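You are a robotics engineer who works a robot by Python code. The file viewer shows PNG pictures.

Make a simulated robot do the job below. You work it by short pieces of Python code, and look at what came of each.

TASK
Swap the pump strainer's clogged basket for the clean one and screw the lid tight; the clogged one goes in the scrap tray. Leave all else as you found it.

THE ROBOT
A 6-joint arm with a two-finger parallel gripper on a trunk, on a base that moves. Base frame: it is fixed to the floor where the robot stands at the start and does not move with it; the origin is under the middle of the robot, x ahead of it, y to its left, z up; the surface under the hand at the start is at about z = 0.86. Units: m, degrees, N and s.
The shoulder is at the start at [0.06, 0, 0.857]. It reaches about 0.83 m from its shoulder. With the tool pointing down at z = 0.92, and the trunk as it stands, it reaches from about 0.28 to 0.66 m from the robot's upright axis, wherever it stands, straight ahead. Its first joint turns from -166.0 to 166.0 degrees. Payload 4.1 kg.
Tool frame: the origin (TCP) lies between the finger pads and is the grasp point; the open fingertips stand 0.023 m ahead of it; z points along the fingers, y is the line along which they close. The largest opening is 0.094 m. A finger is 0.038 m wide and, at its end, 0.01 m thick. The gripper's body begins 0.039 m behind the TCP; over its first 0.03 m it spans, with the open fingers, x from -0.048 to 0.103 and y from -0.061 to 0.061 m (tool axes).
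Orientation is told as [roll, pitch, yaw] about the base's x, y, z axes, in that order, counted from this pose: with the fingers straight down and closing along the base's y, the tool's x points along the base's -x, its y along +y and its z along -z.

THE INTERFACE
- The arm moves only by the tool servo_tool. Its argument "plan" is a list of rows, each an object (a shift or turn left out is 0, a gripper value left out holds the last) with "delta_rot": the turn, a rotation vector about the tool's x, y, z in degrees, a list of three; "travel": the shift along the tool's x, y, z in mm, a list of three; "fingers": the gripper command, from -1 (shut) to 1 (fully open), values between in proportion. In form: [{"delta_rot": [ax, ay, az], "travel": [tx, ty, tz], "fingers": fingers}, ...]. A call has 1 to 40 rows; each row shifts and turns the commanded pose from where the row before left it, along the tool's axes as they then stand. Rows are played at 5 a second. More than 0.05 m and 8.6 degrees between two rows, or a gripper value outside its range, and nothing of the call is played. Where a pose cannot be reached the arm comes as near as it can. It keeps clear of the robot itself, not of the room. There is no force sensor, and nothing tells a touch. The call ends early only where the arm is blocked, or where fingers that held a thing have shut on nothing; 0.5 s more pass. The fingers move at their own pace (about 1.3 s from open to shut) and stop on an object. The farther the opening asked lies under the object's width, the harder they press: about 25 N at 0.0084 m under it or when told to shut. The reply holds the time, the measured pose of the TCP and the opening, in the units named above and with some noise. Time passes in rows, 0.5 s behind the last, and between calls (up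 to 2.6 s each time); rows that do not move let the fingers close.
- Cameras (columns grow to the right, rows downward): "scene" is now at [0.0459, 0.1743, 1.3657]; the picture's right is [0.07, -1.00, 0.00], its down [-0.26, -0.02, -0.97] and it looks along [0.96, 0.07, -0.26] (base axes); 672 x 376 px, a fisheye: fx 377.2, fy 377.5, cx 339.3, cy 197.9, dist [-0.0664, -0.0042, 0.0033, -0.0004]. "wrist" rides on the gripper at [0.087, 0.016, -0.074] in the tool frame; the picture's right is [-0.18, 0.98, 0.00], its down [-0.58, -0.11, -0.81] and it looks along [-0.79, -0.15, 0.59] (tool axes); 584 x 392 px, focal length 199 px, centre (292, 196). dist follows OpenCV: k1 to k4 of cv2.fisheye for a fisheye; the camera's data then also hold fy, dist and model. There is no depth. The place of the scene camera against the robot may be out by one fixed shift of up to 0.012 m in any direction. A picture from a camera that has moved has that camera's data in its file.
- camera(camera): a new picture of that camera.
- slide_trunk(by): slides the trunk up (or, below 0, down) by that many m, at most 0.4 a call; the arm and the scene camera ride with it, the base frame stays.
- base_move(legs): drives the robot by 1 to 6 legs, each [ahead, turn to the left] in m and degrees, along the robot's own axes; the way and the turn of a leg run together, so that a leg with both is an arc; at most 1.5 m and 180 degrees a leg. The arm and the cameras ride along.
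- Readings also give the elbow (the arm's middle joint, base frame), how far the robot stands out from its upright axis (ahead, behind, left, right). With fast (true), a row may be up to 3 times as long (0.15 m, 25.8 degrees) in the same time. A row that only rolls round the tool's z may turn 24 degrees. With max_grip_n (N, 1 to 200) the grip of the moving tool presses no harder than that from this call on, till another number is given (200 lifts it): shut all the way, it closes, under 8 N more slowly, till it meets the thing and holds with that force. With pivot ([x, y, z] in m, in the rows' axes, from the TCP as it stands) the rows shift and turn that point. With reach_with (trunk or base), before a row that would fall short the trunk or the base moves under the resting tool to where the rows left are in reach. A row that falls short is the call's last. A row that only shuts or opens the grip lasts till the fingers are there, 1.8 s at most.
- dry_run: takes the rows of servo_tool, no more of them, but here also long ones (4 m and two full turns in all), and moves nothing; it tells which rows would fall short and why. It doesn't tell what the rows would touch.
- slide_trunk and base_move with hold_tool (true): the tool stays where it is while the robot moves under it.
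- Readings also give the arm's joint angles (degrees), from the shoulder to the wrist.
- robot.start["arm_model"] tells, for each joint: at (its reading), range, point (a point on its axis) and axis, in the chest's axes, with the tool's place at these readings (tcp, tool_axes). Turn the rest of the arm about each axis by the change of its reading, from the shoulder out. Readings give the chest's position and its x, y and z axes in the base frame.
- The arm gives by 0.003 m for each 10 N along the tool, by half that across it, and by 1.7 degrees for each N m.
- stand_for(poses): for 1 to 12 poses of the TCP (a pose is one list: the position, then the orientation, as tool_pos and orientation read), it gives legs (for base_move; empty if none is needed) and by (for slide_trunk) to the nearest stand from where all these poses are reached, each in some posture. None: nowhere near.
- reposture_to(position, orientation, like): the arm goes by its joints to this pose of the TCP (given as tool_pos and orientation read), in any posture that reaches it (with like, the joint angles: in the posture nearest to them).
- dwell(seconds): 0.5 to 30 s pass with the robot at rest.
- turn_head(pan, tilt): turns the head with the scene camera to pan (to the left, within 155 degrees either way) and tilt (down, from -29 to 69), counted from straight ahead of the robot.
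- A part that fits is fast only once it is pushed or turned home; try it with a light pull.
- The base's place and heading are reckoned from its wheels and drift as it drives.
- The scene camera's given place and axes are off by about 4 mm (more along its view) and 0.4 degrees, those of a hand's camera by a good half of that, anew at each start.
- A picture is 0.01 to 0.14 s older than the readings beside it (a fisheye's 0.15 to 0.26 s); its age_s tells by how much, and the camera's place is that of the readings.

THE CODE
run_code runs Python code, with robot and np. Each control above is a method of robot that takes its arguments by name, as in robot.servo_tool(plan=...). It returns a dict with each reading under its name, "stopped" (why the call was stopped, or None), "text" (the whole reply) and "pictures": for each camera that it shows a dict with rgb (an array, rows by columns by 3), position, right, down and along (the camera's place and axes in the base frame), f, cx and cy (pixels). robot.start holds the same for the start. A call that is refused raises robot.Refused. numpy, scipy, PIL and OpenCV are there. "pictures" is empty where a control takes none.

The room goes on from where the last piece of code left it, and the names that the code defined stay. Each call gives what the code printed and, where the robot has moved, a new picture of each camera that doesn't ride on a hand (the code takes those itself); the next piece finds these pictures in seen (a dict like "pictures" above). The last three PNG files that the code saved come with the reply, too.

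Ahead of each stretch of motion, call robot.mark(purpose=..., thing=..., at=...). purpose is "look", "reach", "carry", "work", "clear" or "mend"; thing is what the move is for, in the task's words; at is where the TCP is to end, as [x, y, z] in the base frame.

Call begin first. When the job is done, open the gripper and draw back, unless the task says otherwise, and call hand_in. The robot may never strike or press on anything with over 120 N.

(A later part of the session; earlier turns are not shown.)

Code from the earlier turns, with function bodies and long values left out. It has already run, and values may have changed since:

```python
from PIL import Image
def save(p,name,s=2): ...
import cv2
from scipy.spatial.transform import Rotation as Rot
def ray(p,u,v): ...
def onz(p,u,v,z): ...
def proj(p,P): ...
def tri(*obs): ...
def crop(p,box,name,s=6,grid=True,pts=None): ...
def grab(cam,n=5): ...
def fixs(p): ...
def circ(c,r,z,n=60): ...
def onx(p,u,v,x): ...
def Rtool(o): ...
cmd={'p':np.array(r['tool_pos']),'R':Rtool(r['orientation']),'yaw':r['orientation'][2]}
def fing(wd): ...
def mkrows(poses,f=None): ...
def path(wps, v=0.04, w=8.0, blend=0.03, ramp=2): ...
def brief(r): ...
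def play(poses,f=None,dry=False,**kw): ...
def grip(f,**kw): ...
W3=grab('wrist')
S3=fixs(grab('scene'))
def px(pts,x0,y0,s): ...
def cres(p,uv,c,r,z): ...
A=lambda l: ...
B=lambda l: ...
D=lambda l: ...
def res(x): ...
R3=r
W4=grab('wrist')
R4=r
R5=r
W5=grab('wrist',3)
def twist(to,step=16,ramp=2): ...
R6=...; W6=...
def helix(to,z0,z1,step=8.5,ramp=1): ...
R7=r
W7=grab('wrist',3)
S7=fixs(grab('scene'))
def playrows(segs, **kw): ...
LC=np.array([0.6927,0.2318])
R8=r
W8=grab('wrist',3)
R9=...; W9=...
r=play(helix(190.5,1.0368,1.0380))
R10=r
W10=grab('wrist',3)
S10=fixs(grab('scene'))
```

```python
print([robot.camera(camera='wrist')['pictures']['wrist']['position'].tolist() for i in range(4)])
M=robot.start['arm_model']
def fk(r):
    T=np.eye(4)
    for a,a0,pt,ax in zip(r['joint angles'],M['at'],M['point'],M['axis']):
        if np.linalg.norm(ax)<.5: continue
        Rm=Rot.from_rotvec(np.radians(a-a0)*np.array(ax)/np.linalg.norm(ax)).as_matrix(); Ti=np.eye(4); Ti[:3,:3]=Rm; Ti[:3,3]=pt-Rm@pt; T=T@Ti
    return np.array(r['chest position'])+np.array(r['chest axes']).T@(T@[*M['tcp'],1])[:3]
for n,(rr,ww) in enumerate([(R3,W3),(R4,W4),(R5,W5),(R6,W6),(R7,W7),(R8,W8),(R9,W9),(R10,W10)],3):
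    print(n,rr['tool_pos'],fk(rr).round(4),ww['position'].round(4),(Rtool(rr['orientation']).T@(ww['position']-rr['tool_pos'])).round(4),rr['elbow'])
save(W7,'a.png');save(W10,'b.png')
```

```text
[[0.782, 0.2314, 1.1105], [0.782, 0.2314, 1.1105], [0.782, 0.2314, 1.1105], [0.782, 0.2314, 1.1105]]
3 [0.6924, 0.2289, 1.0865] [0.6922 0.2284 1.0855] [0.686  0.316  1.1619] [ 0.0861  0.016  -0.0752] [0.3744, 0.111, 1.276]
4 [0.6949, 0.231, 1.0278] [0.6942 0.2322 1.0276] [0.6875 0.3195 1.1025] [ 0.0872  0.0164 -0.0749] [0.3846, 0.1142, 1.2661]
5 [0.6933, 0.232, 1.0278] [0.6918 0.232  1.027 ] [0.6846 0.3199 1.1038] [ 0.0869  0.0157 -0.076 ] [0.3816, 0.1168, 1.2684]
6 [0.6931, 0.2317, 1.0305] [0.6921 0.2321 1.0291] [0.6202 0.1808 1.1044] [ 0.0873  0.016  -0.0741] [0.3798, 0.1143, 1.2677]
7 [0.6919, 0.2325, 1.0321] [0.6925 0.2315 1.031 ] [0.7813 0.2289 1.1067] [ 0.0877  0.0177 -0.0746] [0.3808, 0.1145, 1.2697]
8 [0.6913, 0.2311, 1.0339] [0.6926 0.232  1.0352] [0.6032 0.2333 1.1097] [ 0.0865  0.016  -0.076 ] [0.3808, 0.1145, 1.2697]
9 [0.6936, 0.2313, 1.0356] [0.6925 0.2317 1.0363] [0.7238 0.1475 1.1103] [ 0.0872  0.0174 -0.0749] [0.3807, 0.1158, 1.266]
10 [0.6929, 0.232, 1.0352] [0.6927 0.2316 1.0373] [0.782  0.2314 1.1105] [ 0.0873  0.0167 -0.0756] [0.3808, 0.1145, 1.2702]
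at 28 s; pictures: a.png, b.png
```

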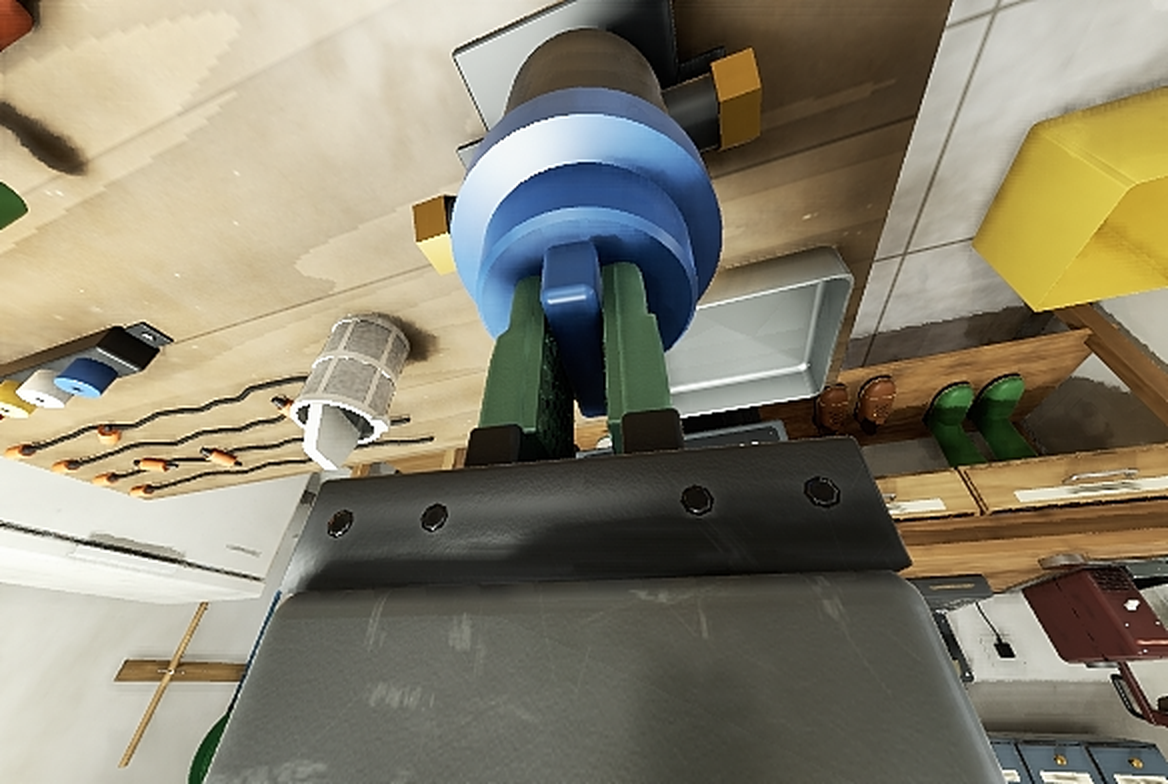

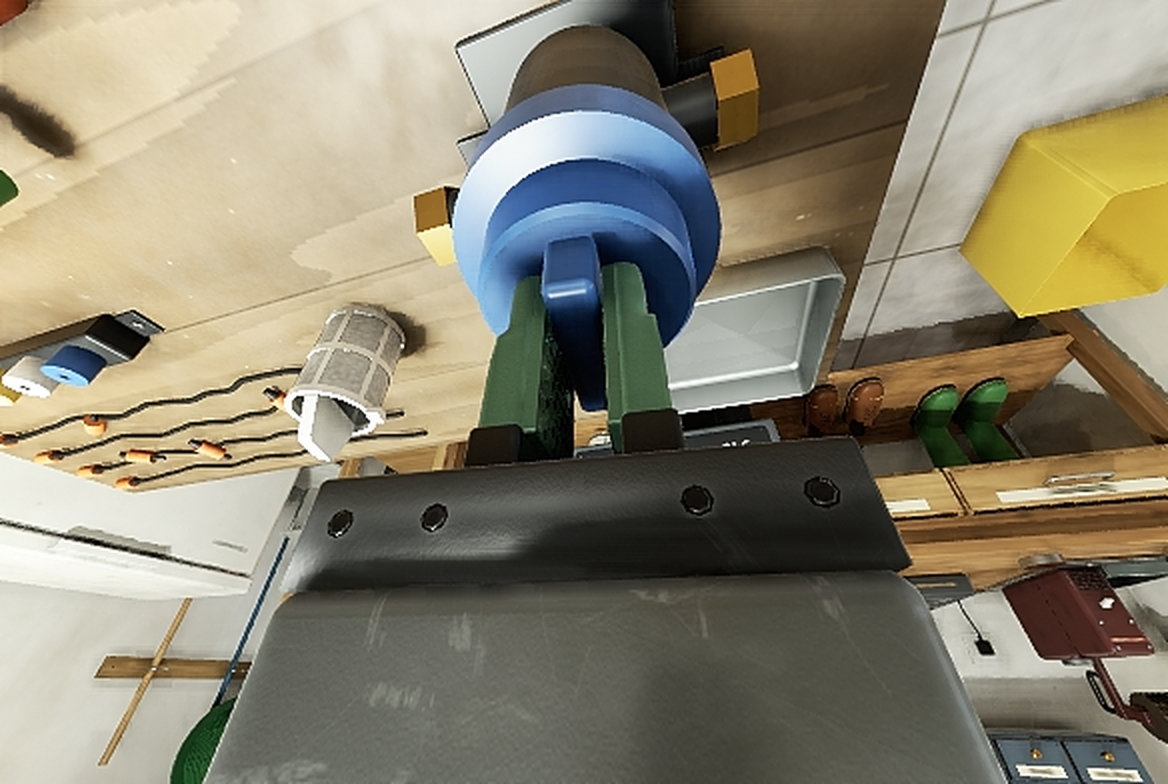

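```python
r=play([[*LC,1.0405,190.5],[*LC,1.043,190.5]]); R11=r
W11=grab('wrist',3); print(fk(r),W11['position']); crop(W11,(190,0,390,245),'b.png',4)
```

```text
t 28.4 pos [0.6929, 0.232, 1.0352] ori [0.0, -0.2, -169.6] w 0.0136 j [-3.1, 39.9, 0.0, 65.8, 0.0, 74.4, -170.0] chest z 1.0532 stopped None | err mm [ 0.2  0.2 -7.8] yaw err -0.1
[0.69233917 0.2322546  1.03548914] [0.7821 0.2314 1.1105]
at 28 s; pictures: scene, b.png
```

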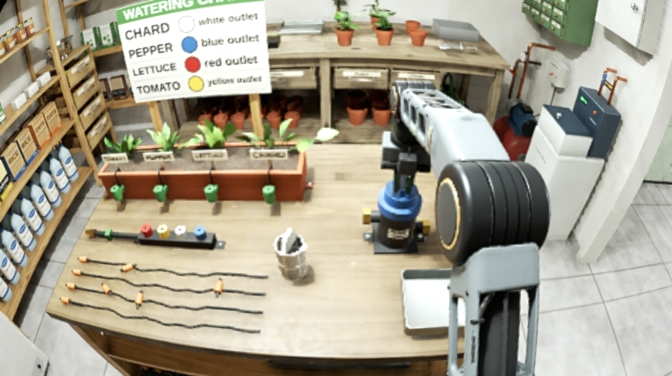

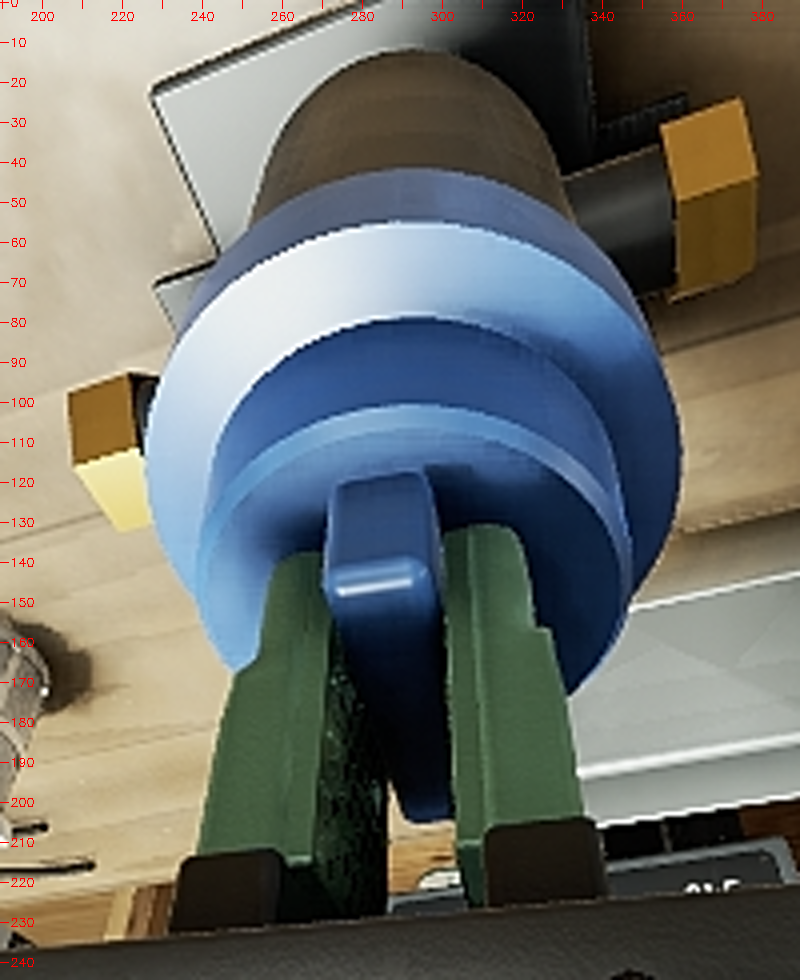

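```python
r=playrows([([[*LC,1.0365,190.5]],fing(.072)),('grip',fing(.072)),(lambda:twist(10.5,23,1),None)]); R12=r
W12=grab('wrist',3); print(fk(r),W12['position']); crop(W12,(190,20,390,245),'a.png',4)
```

```text
11 rows: t 31.1 pos [0.6915, 0.232, 1.0394] ori [0.0, 0.0, 10.3] w 0.0721 j [-3.2, 39.9, 0.0, 65.3, -0.1, 74.8, 10.3] chest z 1.0535 stopped None | err mm [-1.2  0.2  2.9] yaw err -0.2
[0.69286125 0.23209243 1.03938978] [0.6035 0.2319 1.1142]
at 31 s; pictures: scene, a.png
```

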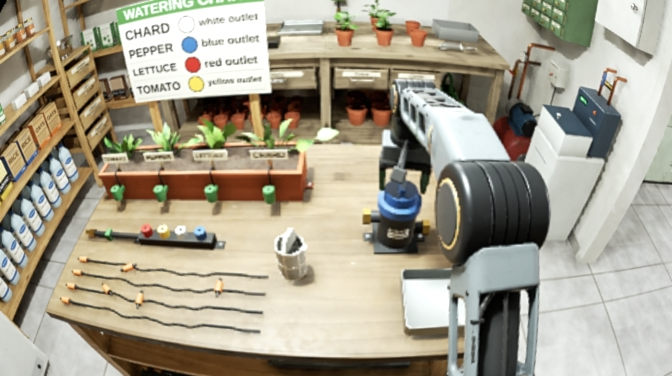

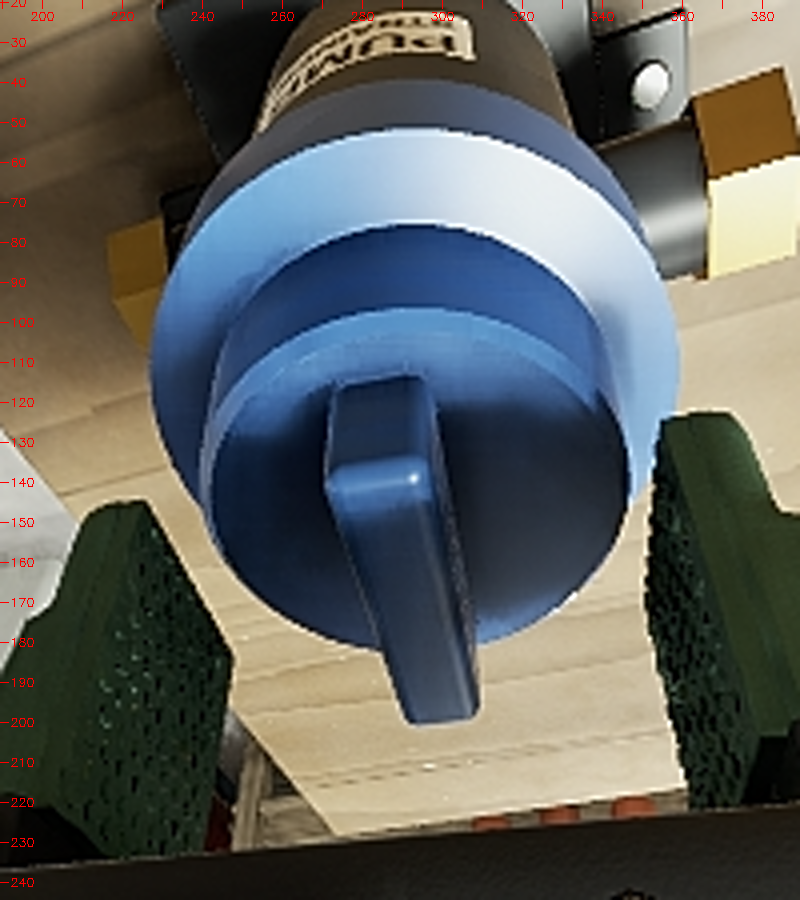

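```python
cmd['p']=cmd['p']+[0,0,0.0029]
r=playrows([([[*LC,1.036,10.5],[*LC,1.033,10.5]],-1),('grip',-1)]); R13=r
W13=grab('wrist',3); print(fk(r),W13['position']); crop(W13,(190,20,390,245),'a.png',4)
if not r['stopped'] and 0.011<r['gripper_width']<0.015:
    r=play(helix(120,1.0345,1.0385)); R14=r
    W14=grab('wrist',3); print(fk(r),W14['position']); crop(W14,(190,0,390,245),'b.png',4)
```

```text
3 rows: t 32.3 pos [0.6919, 0.2317, 1.0326] ori [0.1, 0.0, 10.3] w 0.0135 j [-3.1, 40.2, 0.0, 66.0, 0.0, 73.8, 10.2] chest z 1.0535 stopped None | err mm [-0.8 -0.1 -0.4] yaw err -0.2
[0.69306929 0.23172263 1.03235872] [0.604  0.2321 1.1079]
t 35.5 pos [0.6929, 0.2319, 1.0339] ori [0.0, 0.0, 120.2] w 0.0136 j [-3.2, 40.0, 0.0, 66.1, 0.0, 73.9, -99.7] chest z 1.0535 stopped None | err mm [ 0.2  0.1 -4.6] yaw err 0.2
[0.69258491 0.23230888 1.03343211] [0.7222 0.148  1.1092]
at 35 s; pictures: scene, a.png, b.png
```

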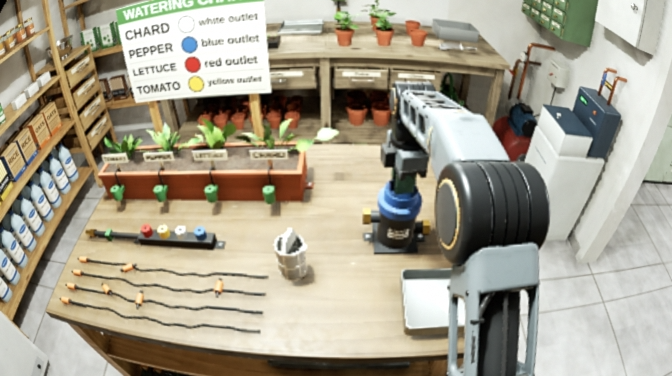

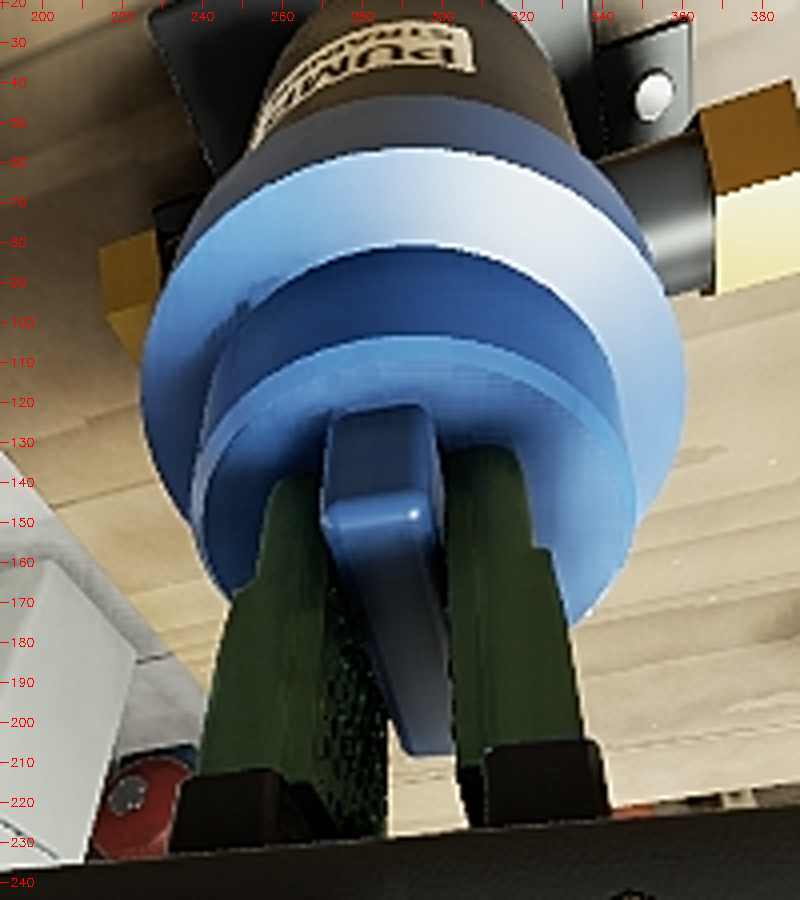

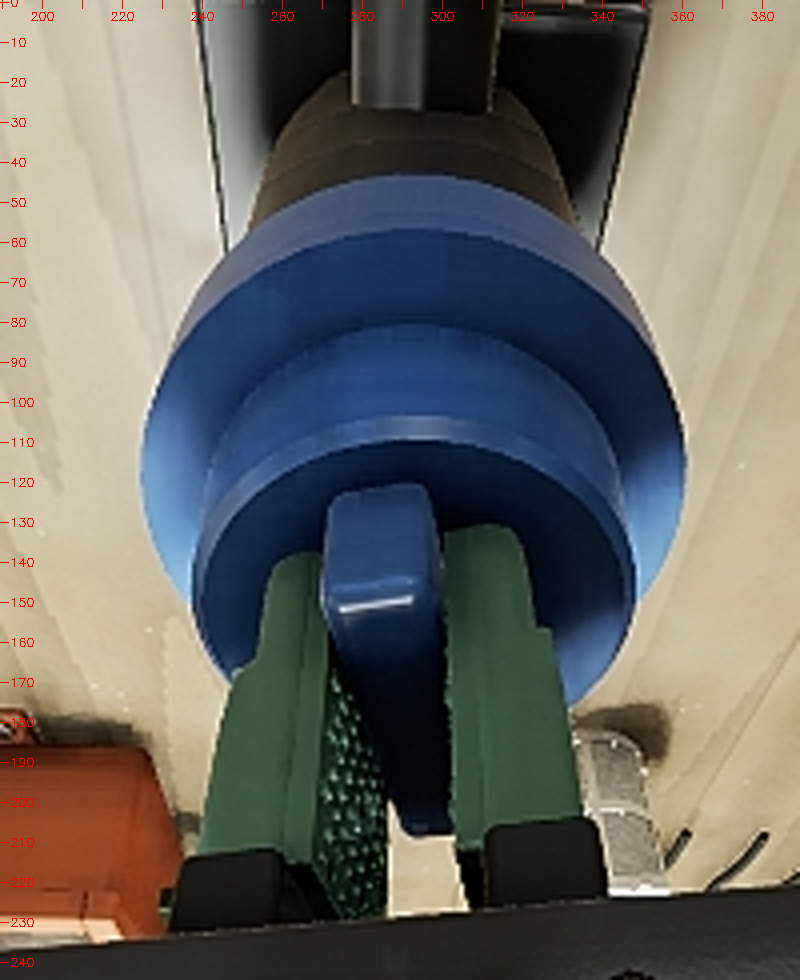

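```python
r=play(twist(190.5,16,1)); R15=r
W15=grab('wrist',3); print(fk(r),W15['position']); crop(W15,(190,0,390,245),'b.png',4)
```

```text
t 37.0 pos [0.6917, 0.2321, 1.0351] ori [-0.1, 0.0, -169.5] w 0.0136 j [-3.1, 39.9, 0.0, 66.1, 0.0, 74.0, -169.9] chest z 1.0535 stopped None | err mm [-1.   0.3 -3.4] yaw err 0.0
[0.69256256 0.23129912 1.03453725] [0.7812 0.2315 1.1098]
at 37 s; pictures: scene, b.png
```

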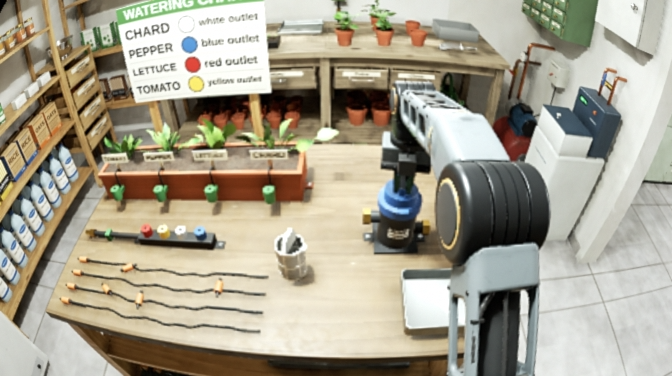

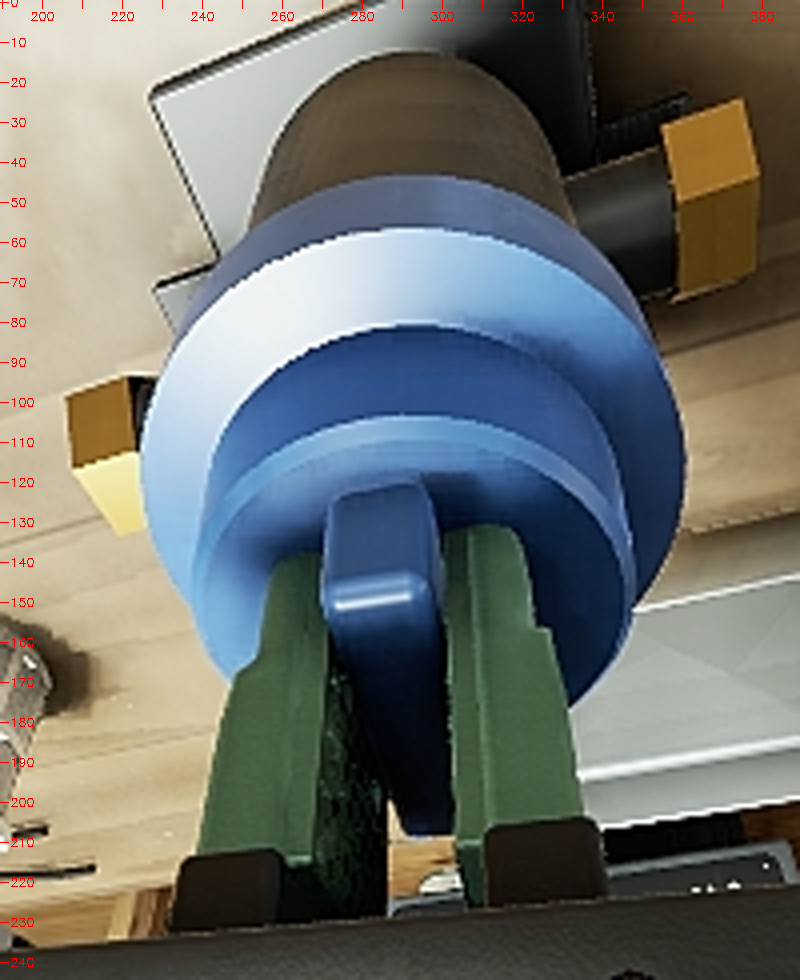

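```python
r=playrows([([[*LC,1.035,190.5]],fing(.072)),('grip',fing(.072)),(lambda:twist(10.5,23,1),None),('grip',-1)]); R16=r
W16=grab('wrist',3); print(fk(r),W16['position']); crop(W16,(190,20,390,245),'a.png',4)
if not r['stopped'] and 0.011<r['gripper_width']<0.015:
    r=play(helix(120,1.0365,1.0405)); R17=r
    W17=grab('wrist',3); print(fk(r),W17['position']); crop(W17,(190,0,390,245),'b.png',4)
```

```text
12 rows: t 40.6 pos [0.6924, 0.2316, 1.033] ori [0.0, 0.0, 10.2] w 0.0679 j [-3.2, 40.0, 0.0, 66.1, -0.1, 73.9, 10.3] chest z 1.0535 stopped None | err mm [-0.3 -0.2 -2. ] yaw err -0.3
[0.69238805 0.23181894 1.03368407] [0.6037 0.2324 1.1086]
at 41 s; pictures: scene, a.png
```

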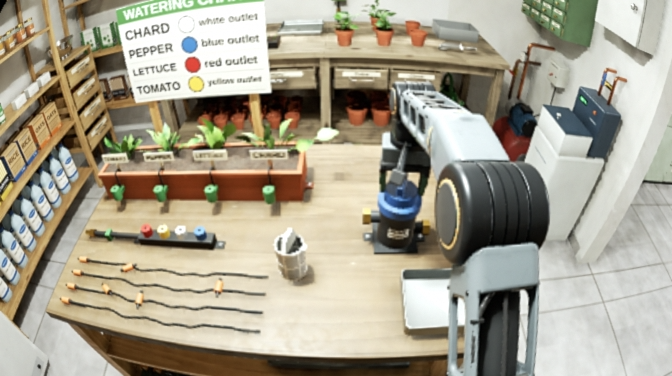

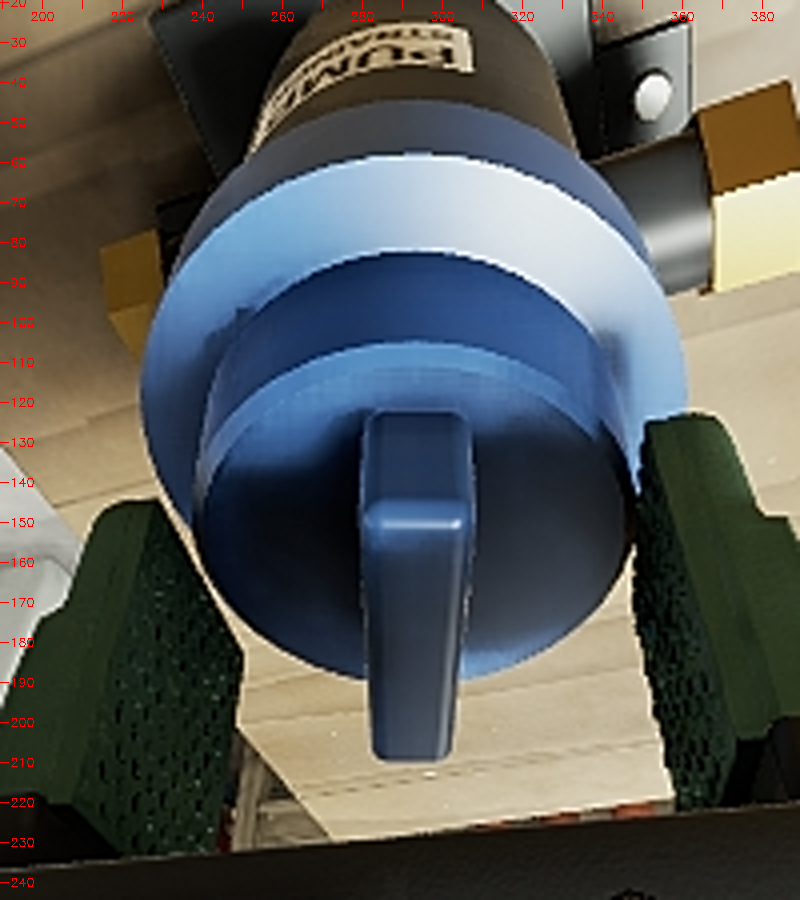

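```python
def barang(W,pts,z,x0=190,y0=20,s=4):
    q=[onz(W,*uv,z) for uv in px(pts,x0,y0,s)]
    return np.mean(q,0).round(4),np.degrees(np.arctan2(*(q[1]-q[0])[1::-1])).round(1)
print(barang(W16,[(417,505),(411,760)],1.034),barang(W12,[(379,465),(444,722)],1.032))
```

```text
(array([0.6932, 0.2322, 1.034 ]), np.float64(-1.1)) (array([0.6931, 0.2324, 1.032 ]), np.float64(9.9))
at 41 s; pictures: none, as the robot has not moved
```

```python
robot.mark(purpose='mend',thing="pump strainer's lid",at=[*LC,1.037])
cmd['p']=cmd['p']+[0,0,-0.0015]
r=playrows([([[*LC,1.0355,8],[*LC,1.0375,3],[*LC,1.0375,-0.8]],fing(.073))]); print(fk(r))
if r['tool_pos'][2]>1.0358:
    r=grip(-1); R16=r
    W16b=grab('wrist',3); print(fk(r),W16b['position']); crop(W16b,(190,20,390,245),'a.png',4)
    if not r['stopped'] and 0.011<r['gripper_width']<0.015:
        robot.mark(purpose='work',thing="pump strainer's lid",at=[*LC,1.04])
        r=play(helix(120,1.039,1.0428)); R17=r
        W17=grab('wrist',3); print(fk(r),W17['position']); crop(W17,(190,0,390,245),'b.png',4)
```

```text
3 rows: t 41.5 pos [0.6923, 0.2334, 1.0378] ori [-0.2, 0.0, -0.8] w 0.0731 j [-3.2, 40.0, 0.0, 65.6, -0.2, 74.6, 21.4] chest z 1.0535 stopped None | err mm [-0.4  1.6  0.3] yaw err 0.0
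[0.69237424 0.23171931 1.03659698]
t 43.3 pos [0.6924, 0.2332, 1.0374] ori [-0.2, 0.0, -0.8] w 0.0138 j [-3.2, 40.0, 0.0, 65.5, -0.2, 74.5, 21.4] chest z 1.0535 stopped None | err mm [-0.3  1.4 -0.1] yaw err 0.0
[0.69305089 0.23174823 1.03724439] [0.6061 0.2492 1.1111]
t 46.9 pos [0.6927, 0.2309, 1.0375] ori [0.0, 0.0, 120.0] w 0.0138 j [-3.1, 39.7, 0.0, 65.7, 0.0, 74.5, -99.4] chest z 1.053 stopped None | err mm [ 0.  -0.9 -5.3] yaw err 0.0
[0.69319982 0.23120484 1.03802003] [0.7216 0.1471 1.1142]
at 47 s; pictures: scene, a.png, b.png
```

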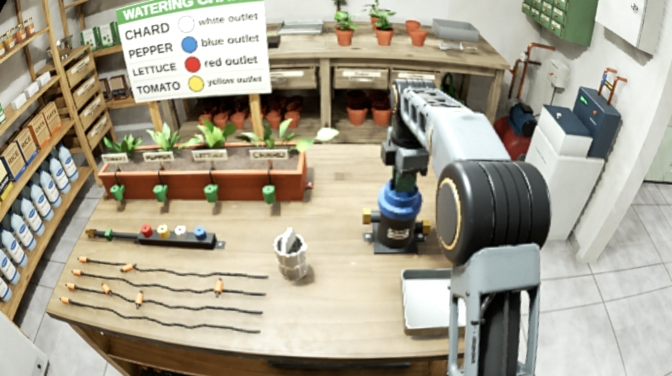

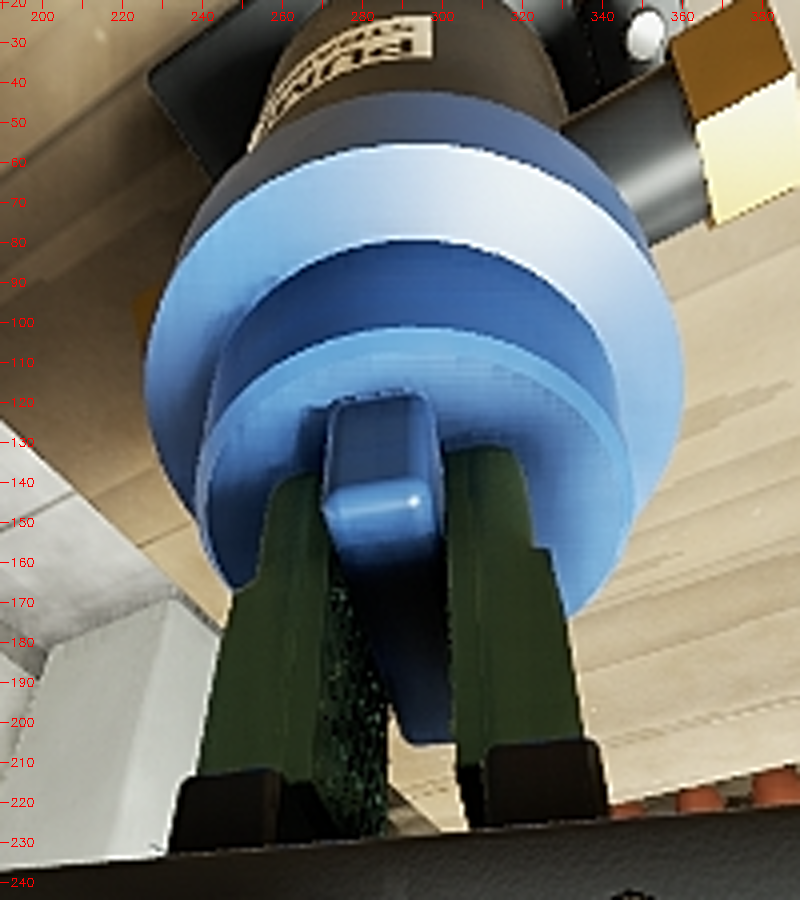

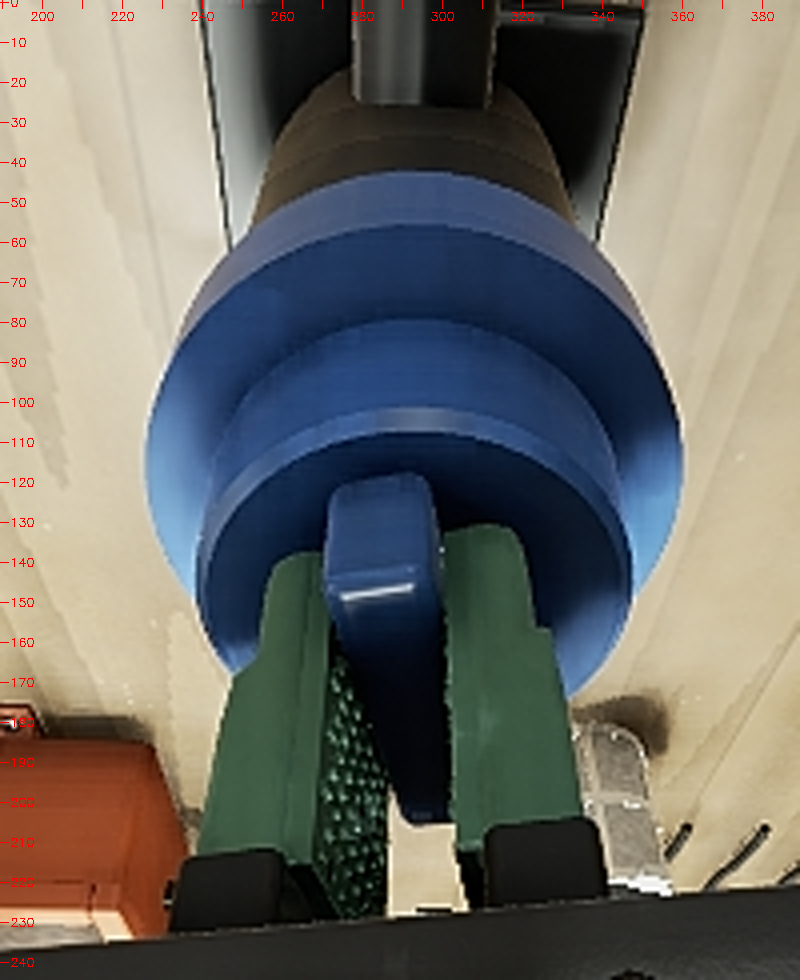

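```python
def est(r,W):
    a=np.array(r['tool_pos']); b=fk(r); c=W['position']-Rtool(r['orientation'])@[.087,.0164,-.0752]
    print('tool',a,'fk',b.round(4),'cam',c.round(4),'cmd',cmd['p'].round(4)); return (a+b+c)/3
r=play(twist(190.5,16,1)); R18=r
W18=grab('wrist',3); est(r,W18); crop(W18,(190,0,390,245),'b.png',4)
S18=fixs(grab('scene')); crop(S18,(355,150,445,265),'c.png',8)
```

```text
t 48.4 pos [0.6921, 0.2318, 1.0399] ori [0.0, -0.1, -169.5] w 0.0137 j [-3.1, 39.7, 0.0, 65.6, 0.0, 74.7, -170.0] chest z 1.053 stopped None | err mm [-0.6  0.  -2.9] yaw err 0.0
tool [0.6921 0.2318 1.0399] fk [0.6929 0.231  1.0387] cam [0.6917 0.231  1.0399] cmd [0.6927 0.2318 1.0428]
at 48 s; pictures: scene, b.png, c.png
```

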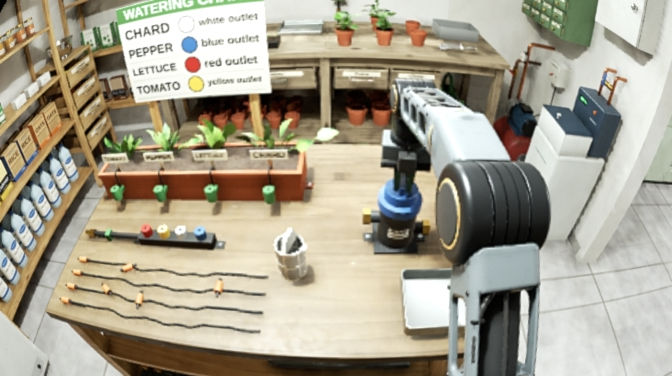

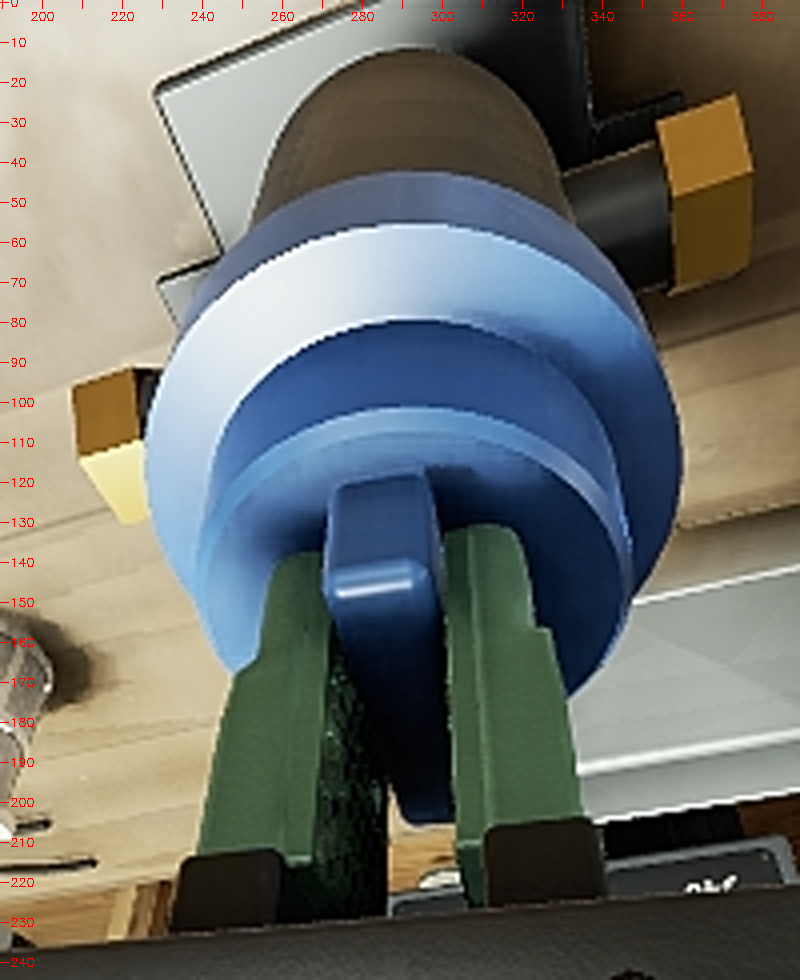

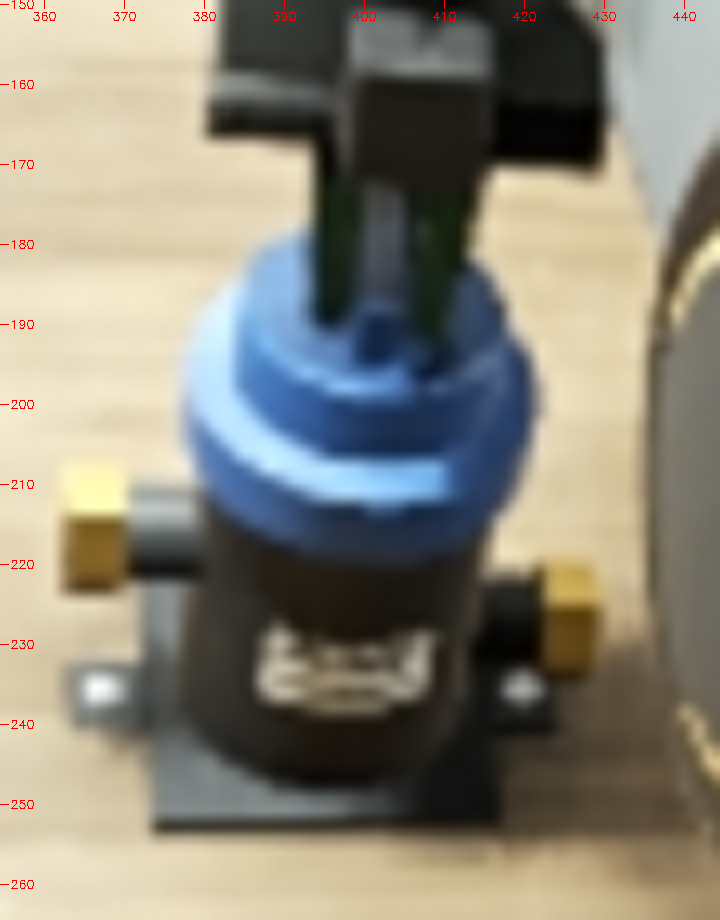

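```python
r=play([[*LC,1.046,190.5]]); R19=r
W19=grab('wrist',3); est(r,W19)
```

```text
t 48.8 pos [0.6921, 0.2318, 1.0399] ori [0.0, -0.1, -169.5] w 0.0137 j [-3.1, 39.5, 0.0, 65.8, 0.0, 74.6, -170.0] chest z 1.0529 stopped None | err mm [-0.6  0.  -6.1] yaw err 0.0
tool [0.6921 0.2318 1.0399] fk [0.6931 0.2312 1.039 ] cam [0.6917 0.231  1.04  ] cmd [0.6927 0.2318 1.046 ]
at 49 s; pictures: scene
```

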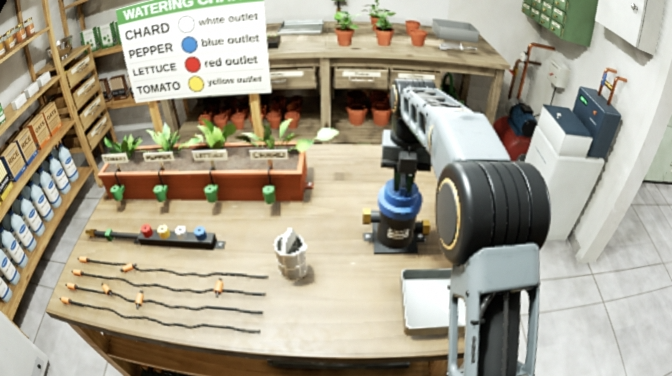

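```python
def rebase(r,W=None,xy=False):
    W=W or grab('wrist',1); e=est(r,W); p=cmd['p'].copy(); p[2]=e[2]
    if xy: p[:2]=e[:2]
    cmd['p']=p; return e
def regrip(zfree,yaw,zgrip):
    r=playrows([([[*LC,zfree,cmd['yaw']]],fing(.072)),('grip',fing(.072)),(lambda:twist(yaw,23,1),None)])
    if r['stopped']: return r,False
    rebase(r)
    r=playrows([([[*LC,zgrip,yaw]],-1),('grip',-1)])
    return r,(not r['stopped'] and 0.011<r['gripper_width']<0.015)
r,ok=regrip(1.042,10.5,1.039); R20=r
W20=grab('wrist',3); est(r,W20); crop(W20,(190,20,390,245),'a.png',4)
if ok:
    r=play(helix(120,1.041,1.0452)); R21=r
    W21=grab('wrist',3); est(r,W21); crop(W21,(190,0,390,245),'b.png',4)
```

```text
11 rows: t 51.7 pos [0.6925, 0.2325, 1.0449] ori [0.2, 0.0, 10.4] w 0.072 j [-3.0, 39.6, 0.0, 65.1, 0.2, 75.1, 10.0] chest z 1.0542 stopped None | err mm [-0.2  0.7  2.9] yaw err -0.1
tool [0.6925 0.2325 1.0449] fk [0.6925 0.2307 1.0442] cam [0.6928 0.2314 1.0435] cmd [0.6927 0.2318 1.042 ]
2 rows: t 52.8 pos [0.6912, 0.2312, 1.0394] ori [0.1, 0.0, 10.3] w 0.014 j [-3.1, 39.8, 0.0, 65.7, 0.1, 74.4, 10.1] chest z 1.0542 stopped None | err mm [-1.5 -0.6  0.4] yaw err -0.2
tool [0.6912 0.2312 1.0394] fk [0.6921 0.2311 1.0387] cam [0.6923 0.2316 1.0384] cmd [0.6927 0.2318 1.039 ]
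t 55.9 pos [0.6924, 0.2311, 1.0391] ori [0.2, -0.1, 119.8] w 0.0136 j [-3.1, 39.8, 0.0, 65.4, 0.0, 74.9, -99.4] chest z 1.0542 stopped None | err mm [-0.3 -0.7 -6.1] yaw err -0.2
tool [0.6924 0.2311 1.0391] fk [0.6923 0.231  1.0402] cam [0.6931 0.2309 1.0384] cmd [0.6927 0.2318 1.0452]
at 56 s; pictures: scene, a.png, b.png
```

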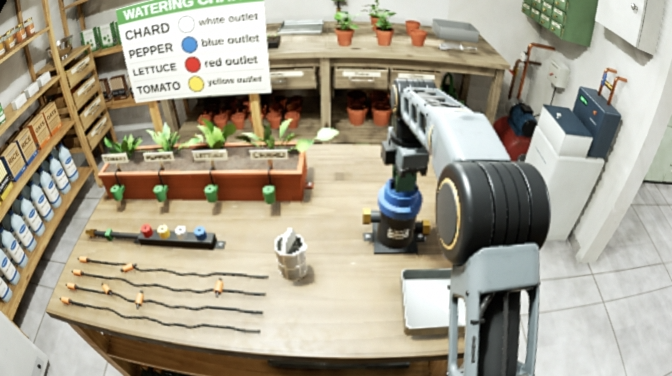

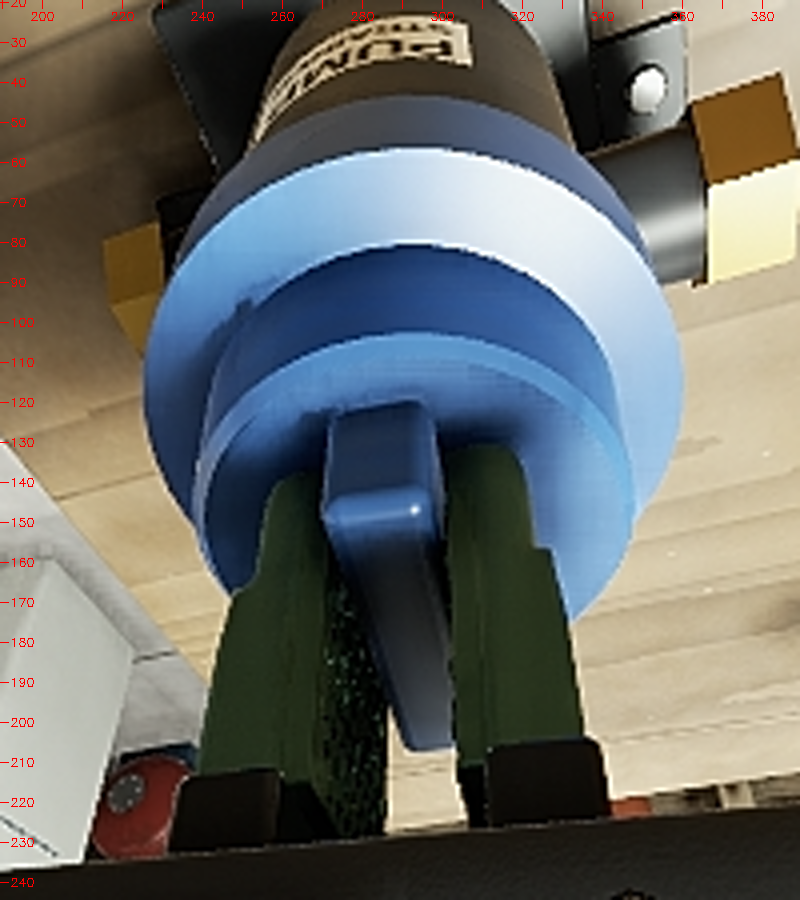

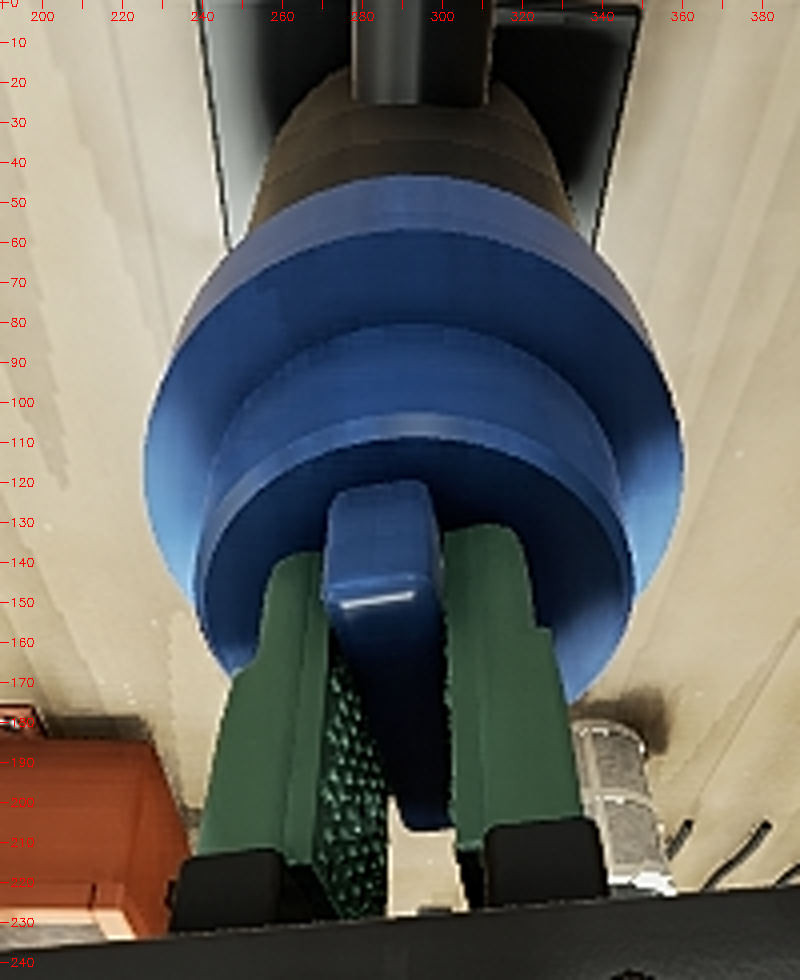

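```python
r=play(twist(190.5,18,1)); R22=r
W22=grab('wrist',3); est(r,W22); crop(W22,(190,0,390,245),'b.png',4)
S22=fixs(grab('scene'))
Image.fromarray(np.hstack([cv2.resize(np.ascontiguousarray(S['rgb'][165:260,370:430]),None,fx=5,fy=5,interpolation=cv2.INTER_CUBIC) for S in (S3,S7,S10,S18,S22)])).save('c.png')
```

```text
t 57.3 pos [0.6919, 0.232, 1.0389] ori [0.1, -0.1, -169.7] w 0.0136 j [-3.2, 39.9, 0.0, 65.2, -0.1, 75.0, -169.8] chest z 1.0542 stopped None | err mm [-0.8  0.2 -6.3] yaw err -0.2
tool [0.6919 0.232  1.0389] fk [0.6923 0.2317 1.0404] cam [0.6919 0.233  1.0392] cmd [0.6927 0.2318 1.0452]
at 57 s; pictures: scene, b.png, c.png
```

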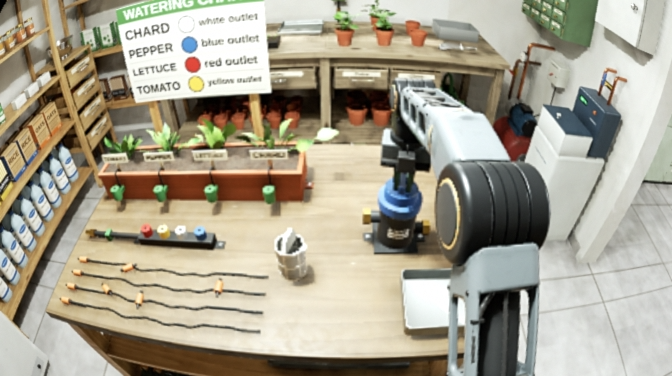

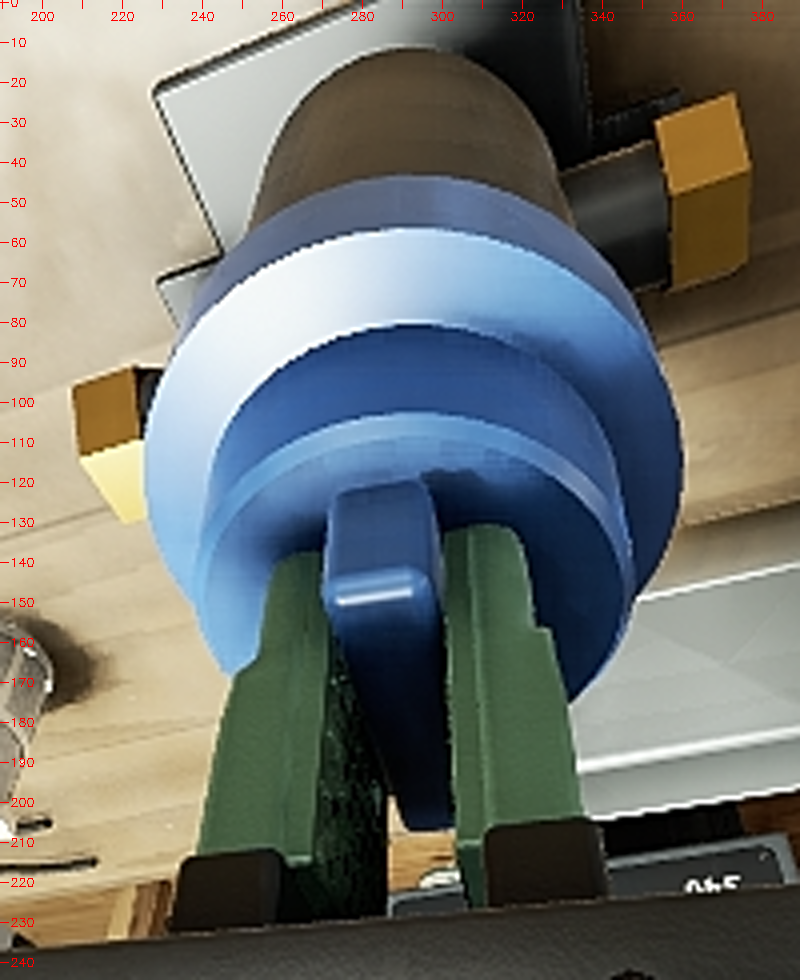

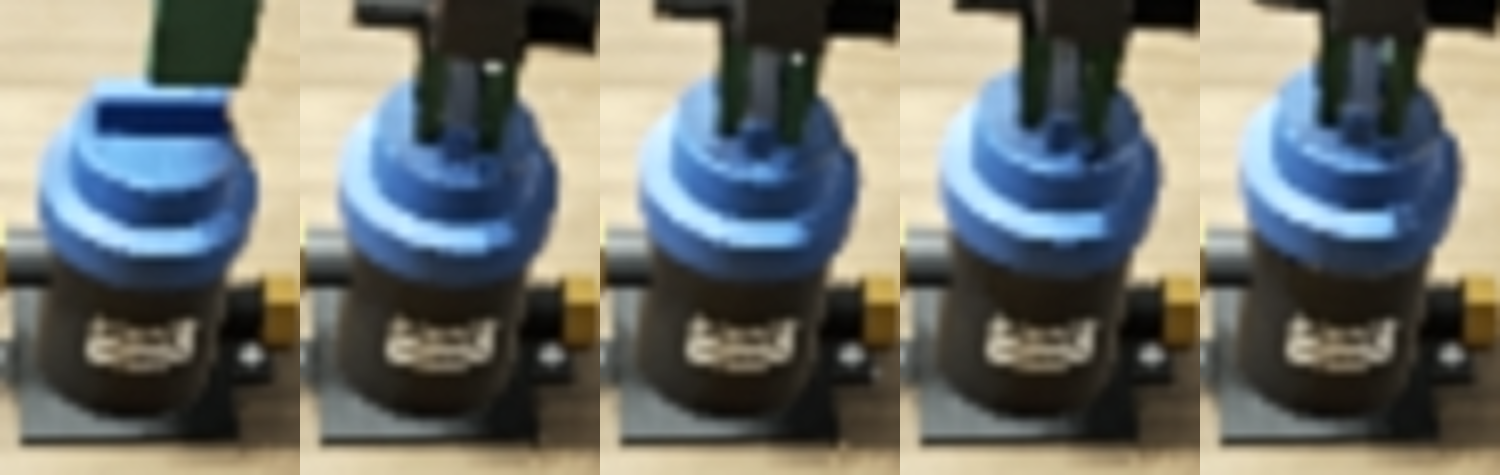

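```python
r,ok=regrip(1.0445,10.3,1.041); R23=r
W23=grab('wrist',3); est(r,W23); crop(W23,(190,20,390,245),'a.png',4)
if ok:
    r=play(helix(125,1.0425,1.047)); R24=r
    W24=grab('wrist',3); est(r,W24); crop(W24,(190,0,390,245),'b.png',4)
```

```text
11 rows: t 60.7 pos [0.6925, 0.2308, 1.0423] ori [-0.2, 0.2, 10.2] w 0.0717 j [-3.2, 39.8, 0.0, 64.9, -0.2, 75.5, 10.4] chest z 1.0542 stopped None | err mm [-0.2 -1.  -2.2] yaw err -0.1
tool [0.6925 0.2308 1.0423] fk [0.6919 0.2312 1.0434] cam [0.6932 0.2306 1.0419] cmd [0.6927 0.2318 1.0445]
2 rows: t 61.8 pos [0.6916, 0.2324, 1.0414] ori [-0.2, 0.1, 10.1] w 0.014 j [-3.3, 39.9, 0.0, 65.0, -0.2, 75.3, 10.6] chest z 1.0542 stopped None | err mm [-1.1  0.6  0.4] yaw err -0.2
tool [0.6916 0.2324 1.0414] fk [0.6918 0.2316 1.0419] cam [0.6929 0.23   1.0413] cmd [0.6927 0.2318 1.041 ]
t 65.2 pos [0.6928, 0.232, 1.0479] ori [-0.2, 0.3, 124.9] w 0.0132 j [-3.1, 39.6, 0.0, 64.5, -0.2, 75.8, -104.3] chest z 1.0542 stopped None | err mm [0.1 0.2 0.9] yaw err -0.1
tool [0.6928 0.232  1.0479] fk [0.6929 0.2307 1.0477] cam [0.6938 0.2298 1.0471] cmd [0.6927 0.2318 1.047 ]
at 65 s; pictures: scene, a.png, b.png
```

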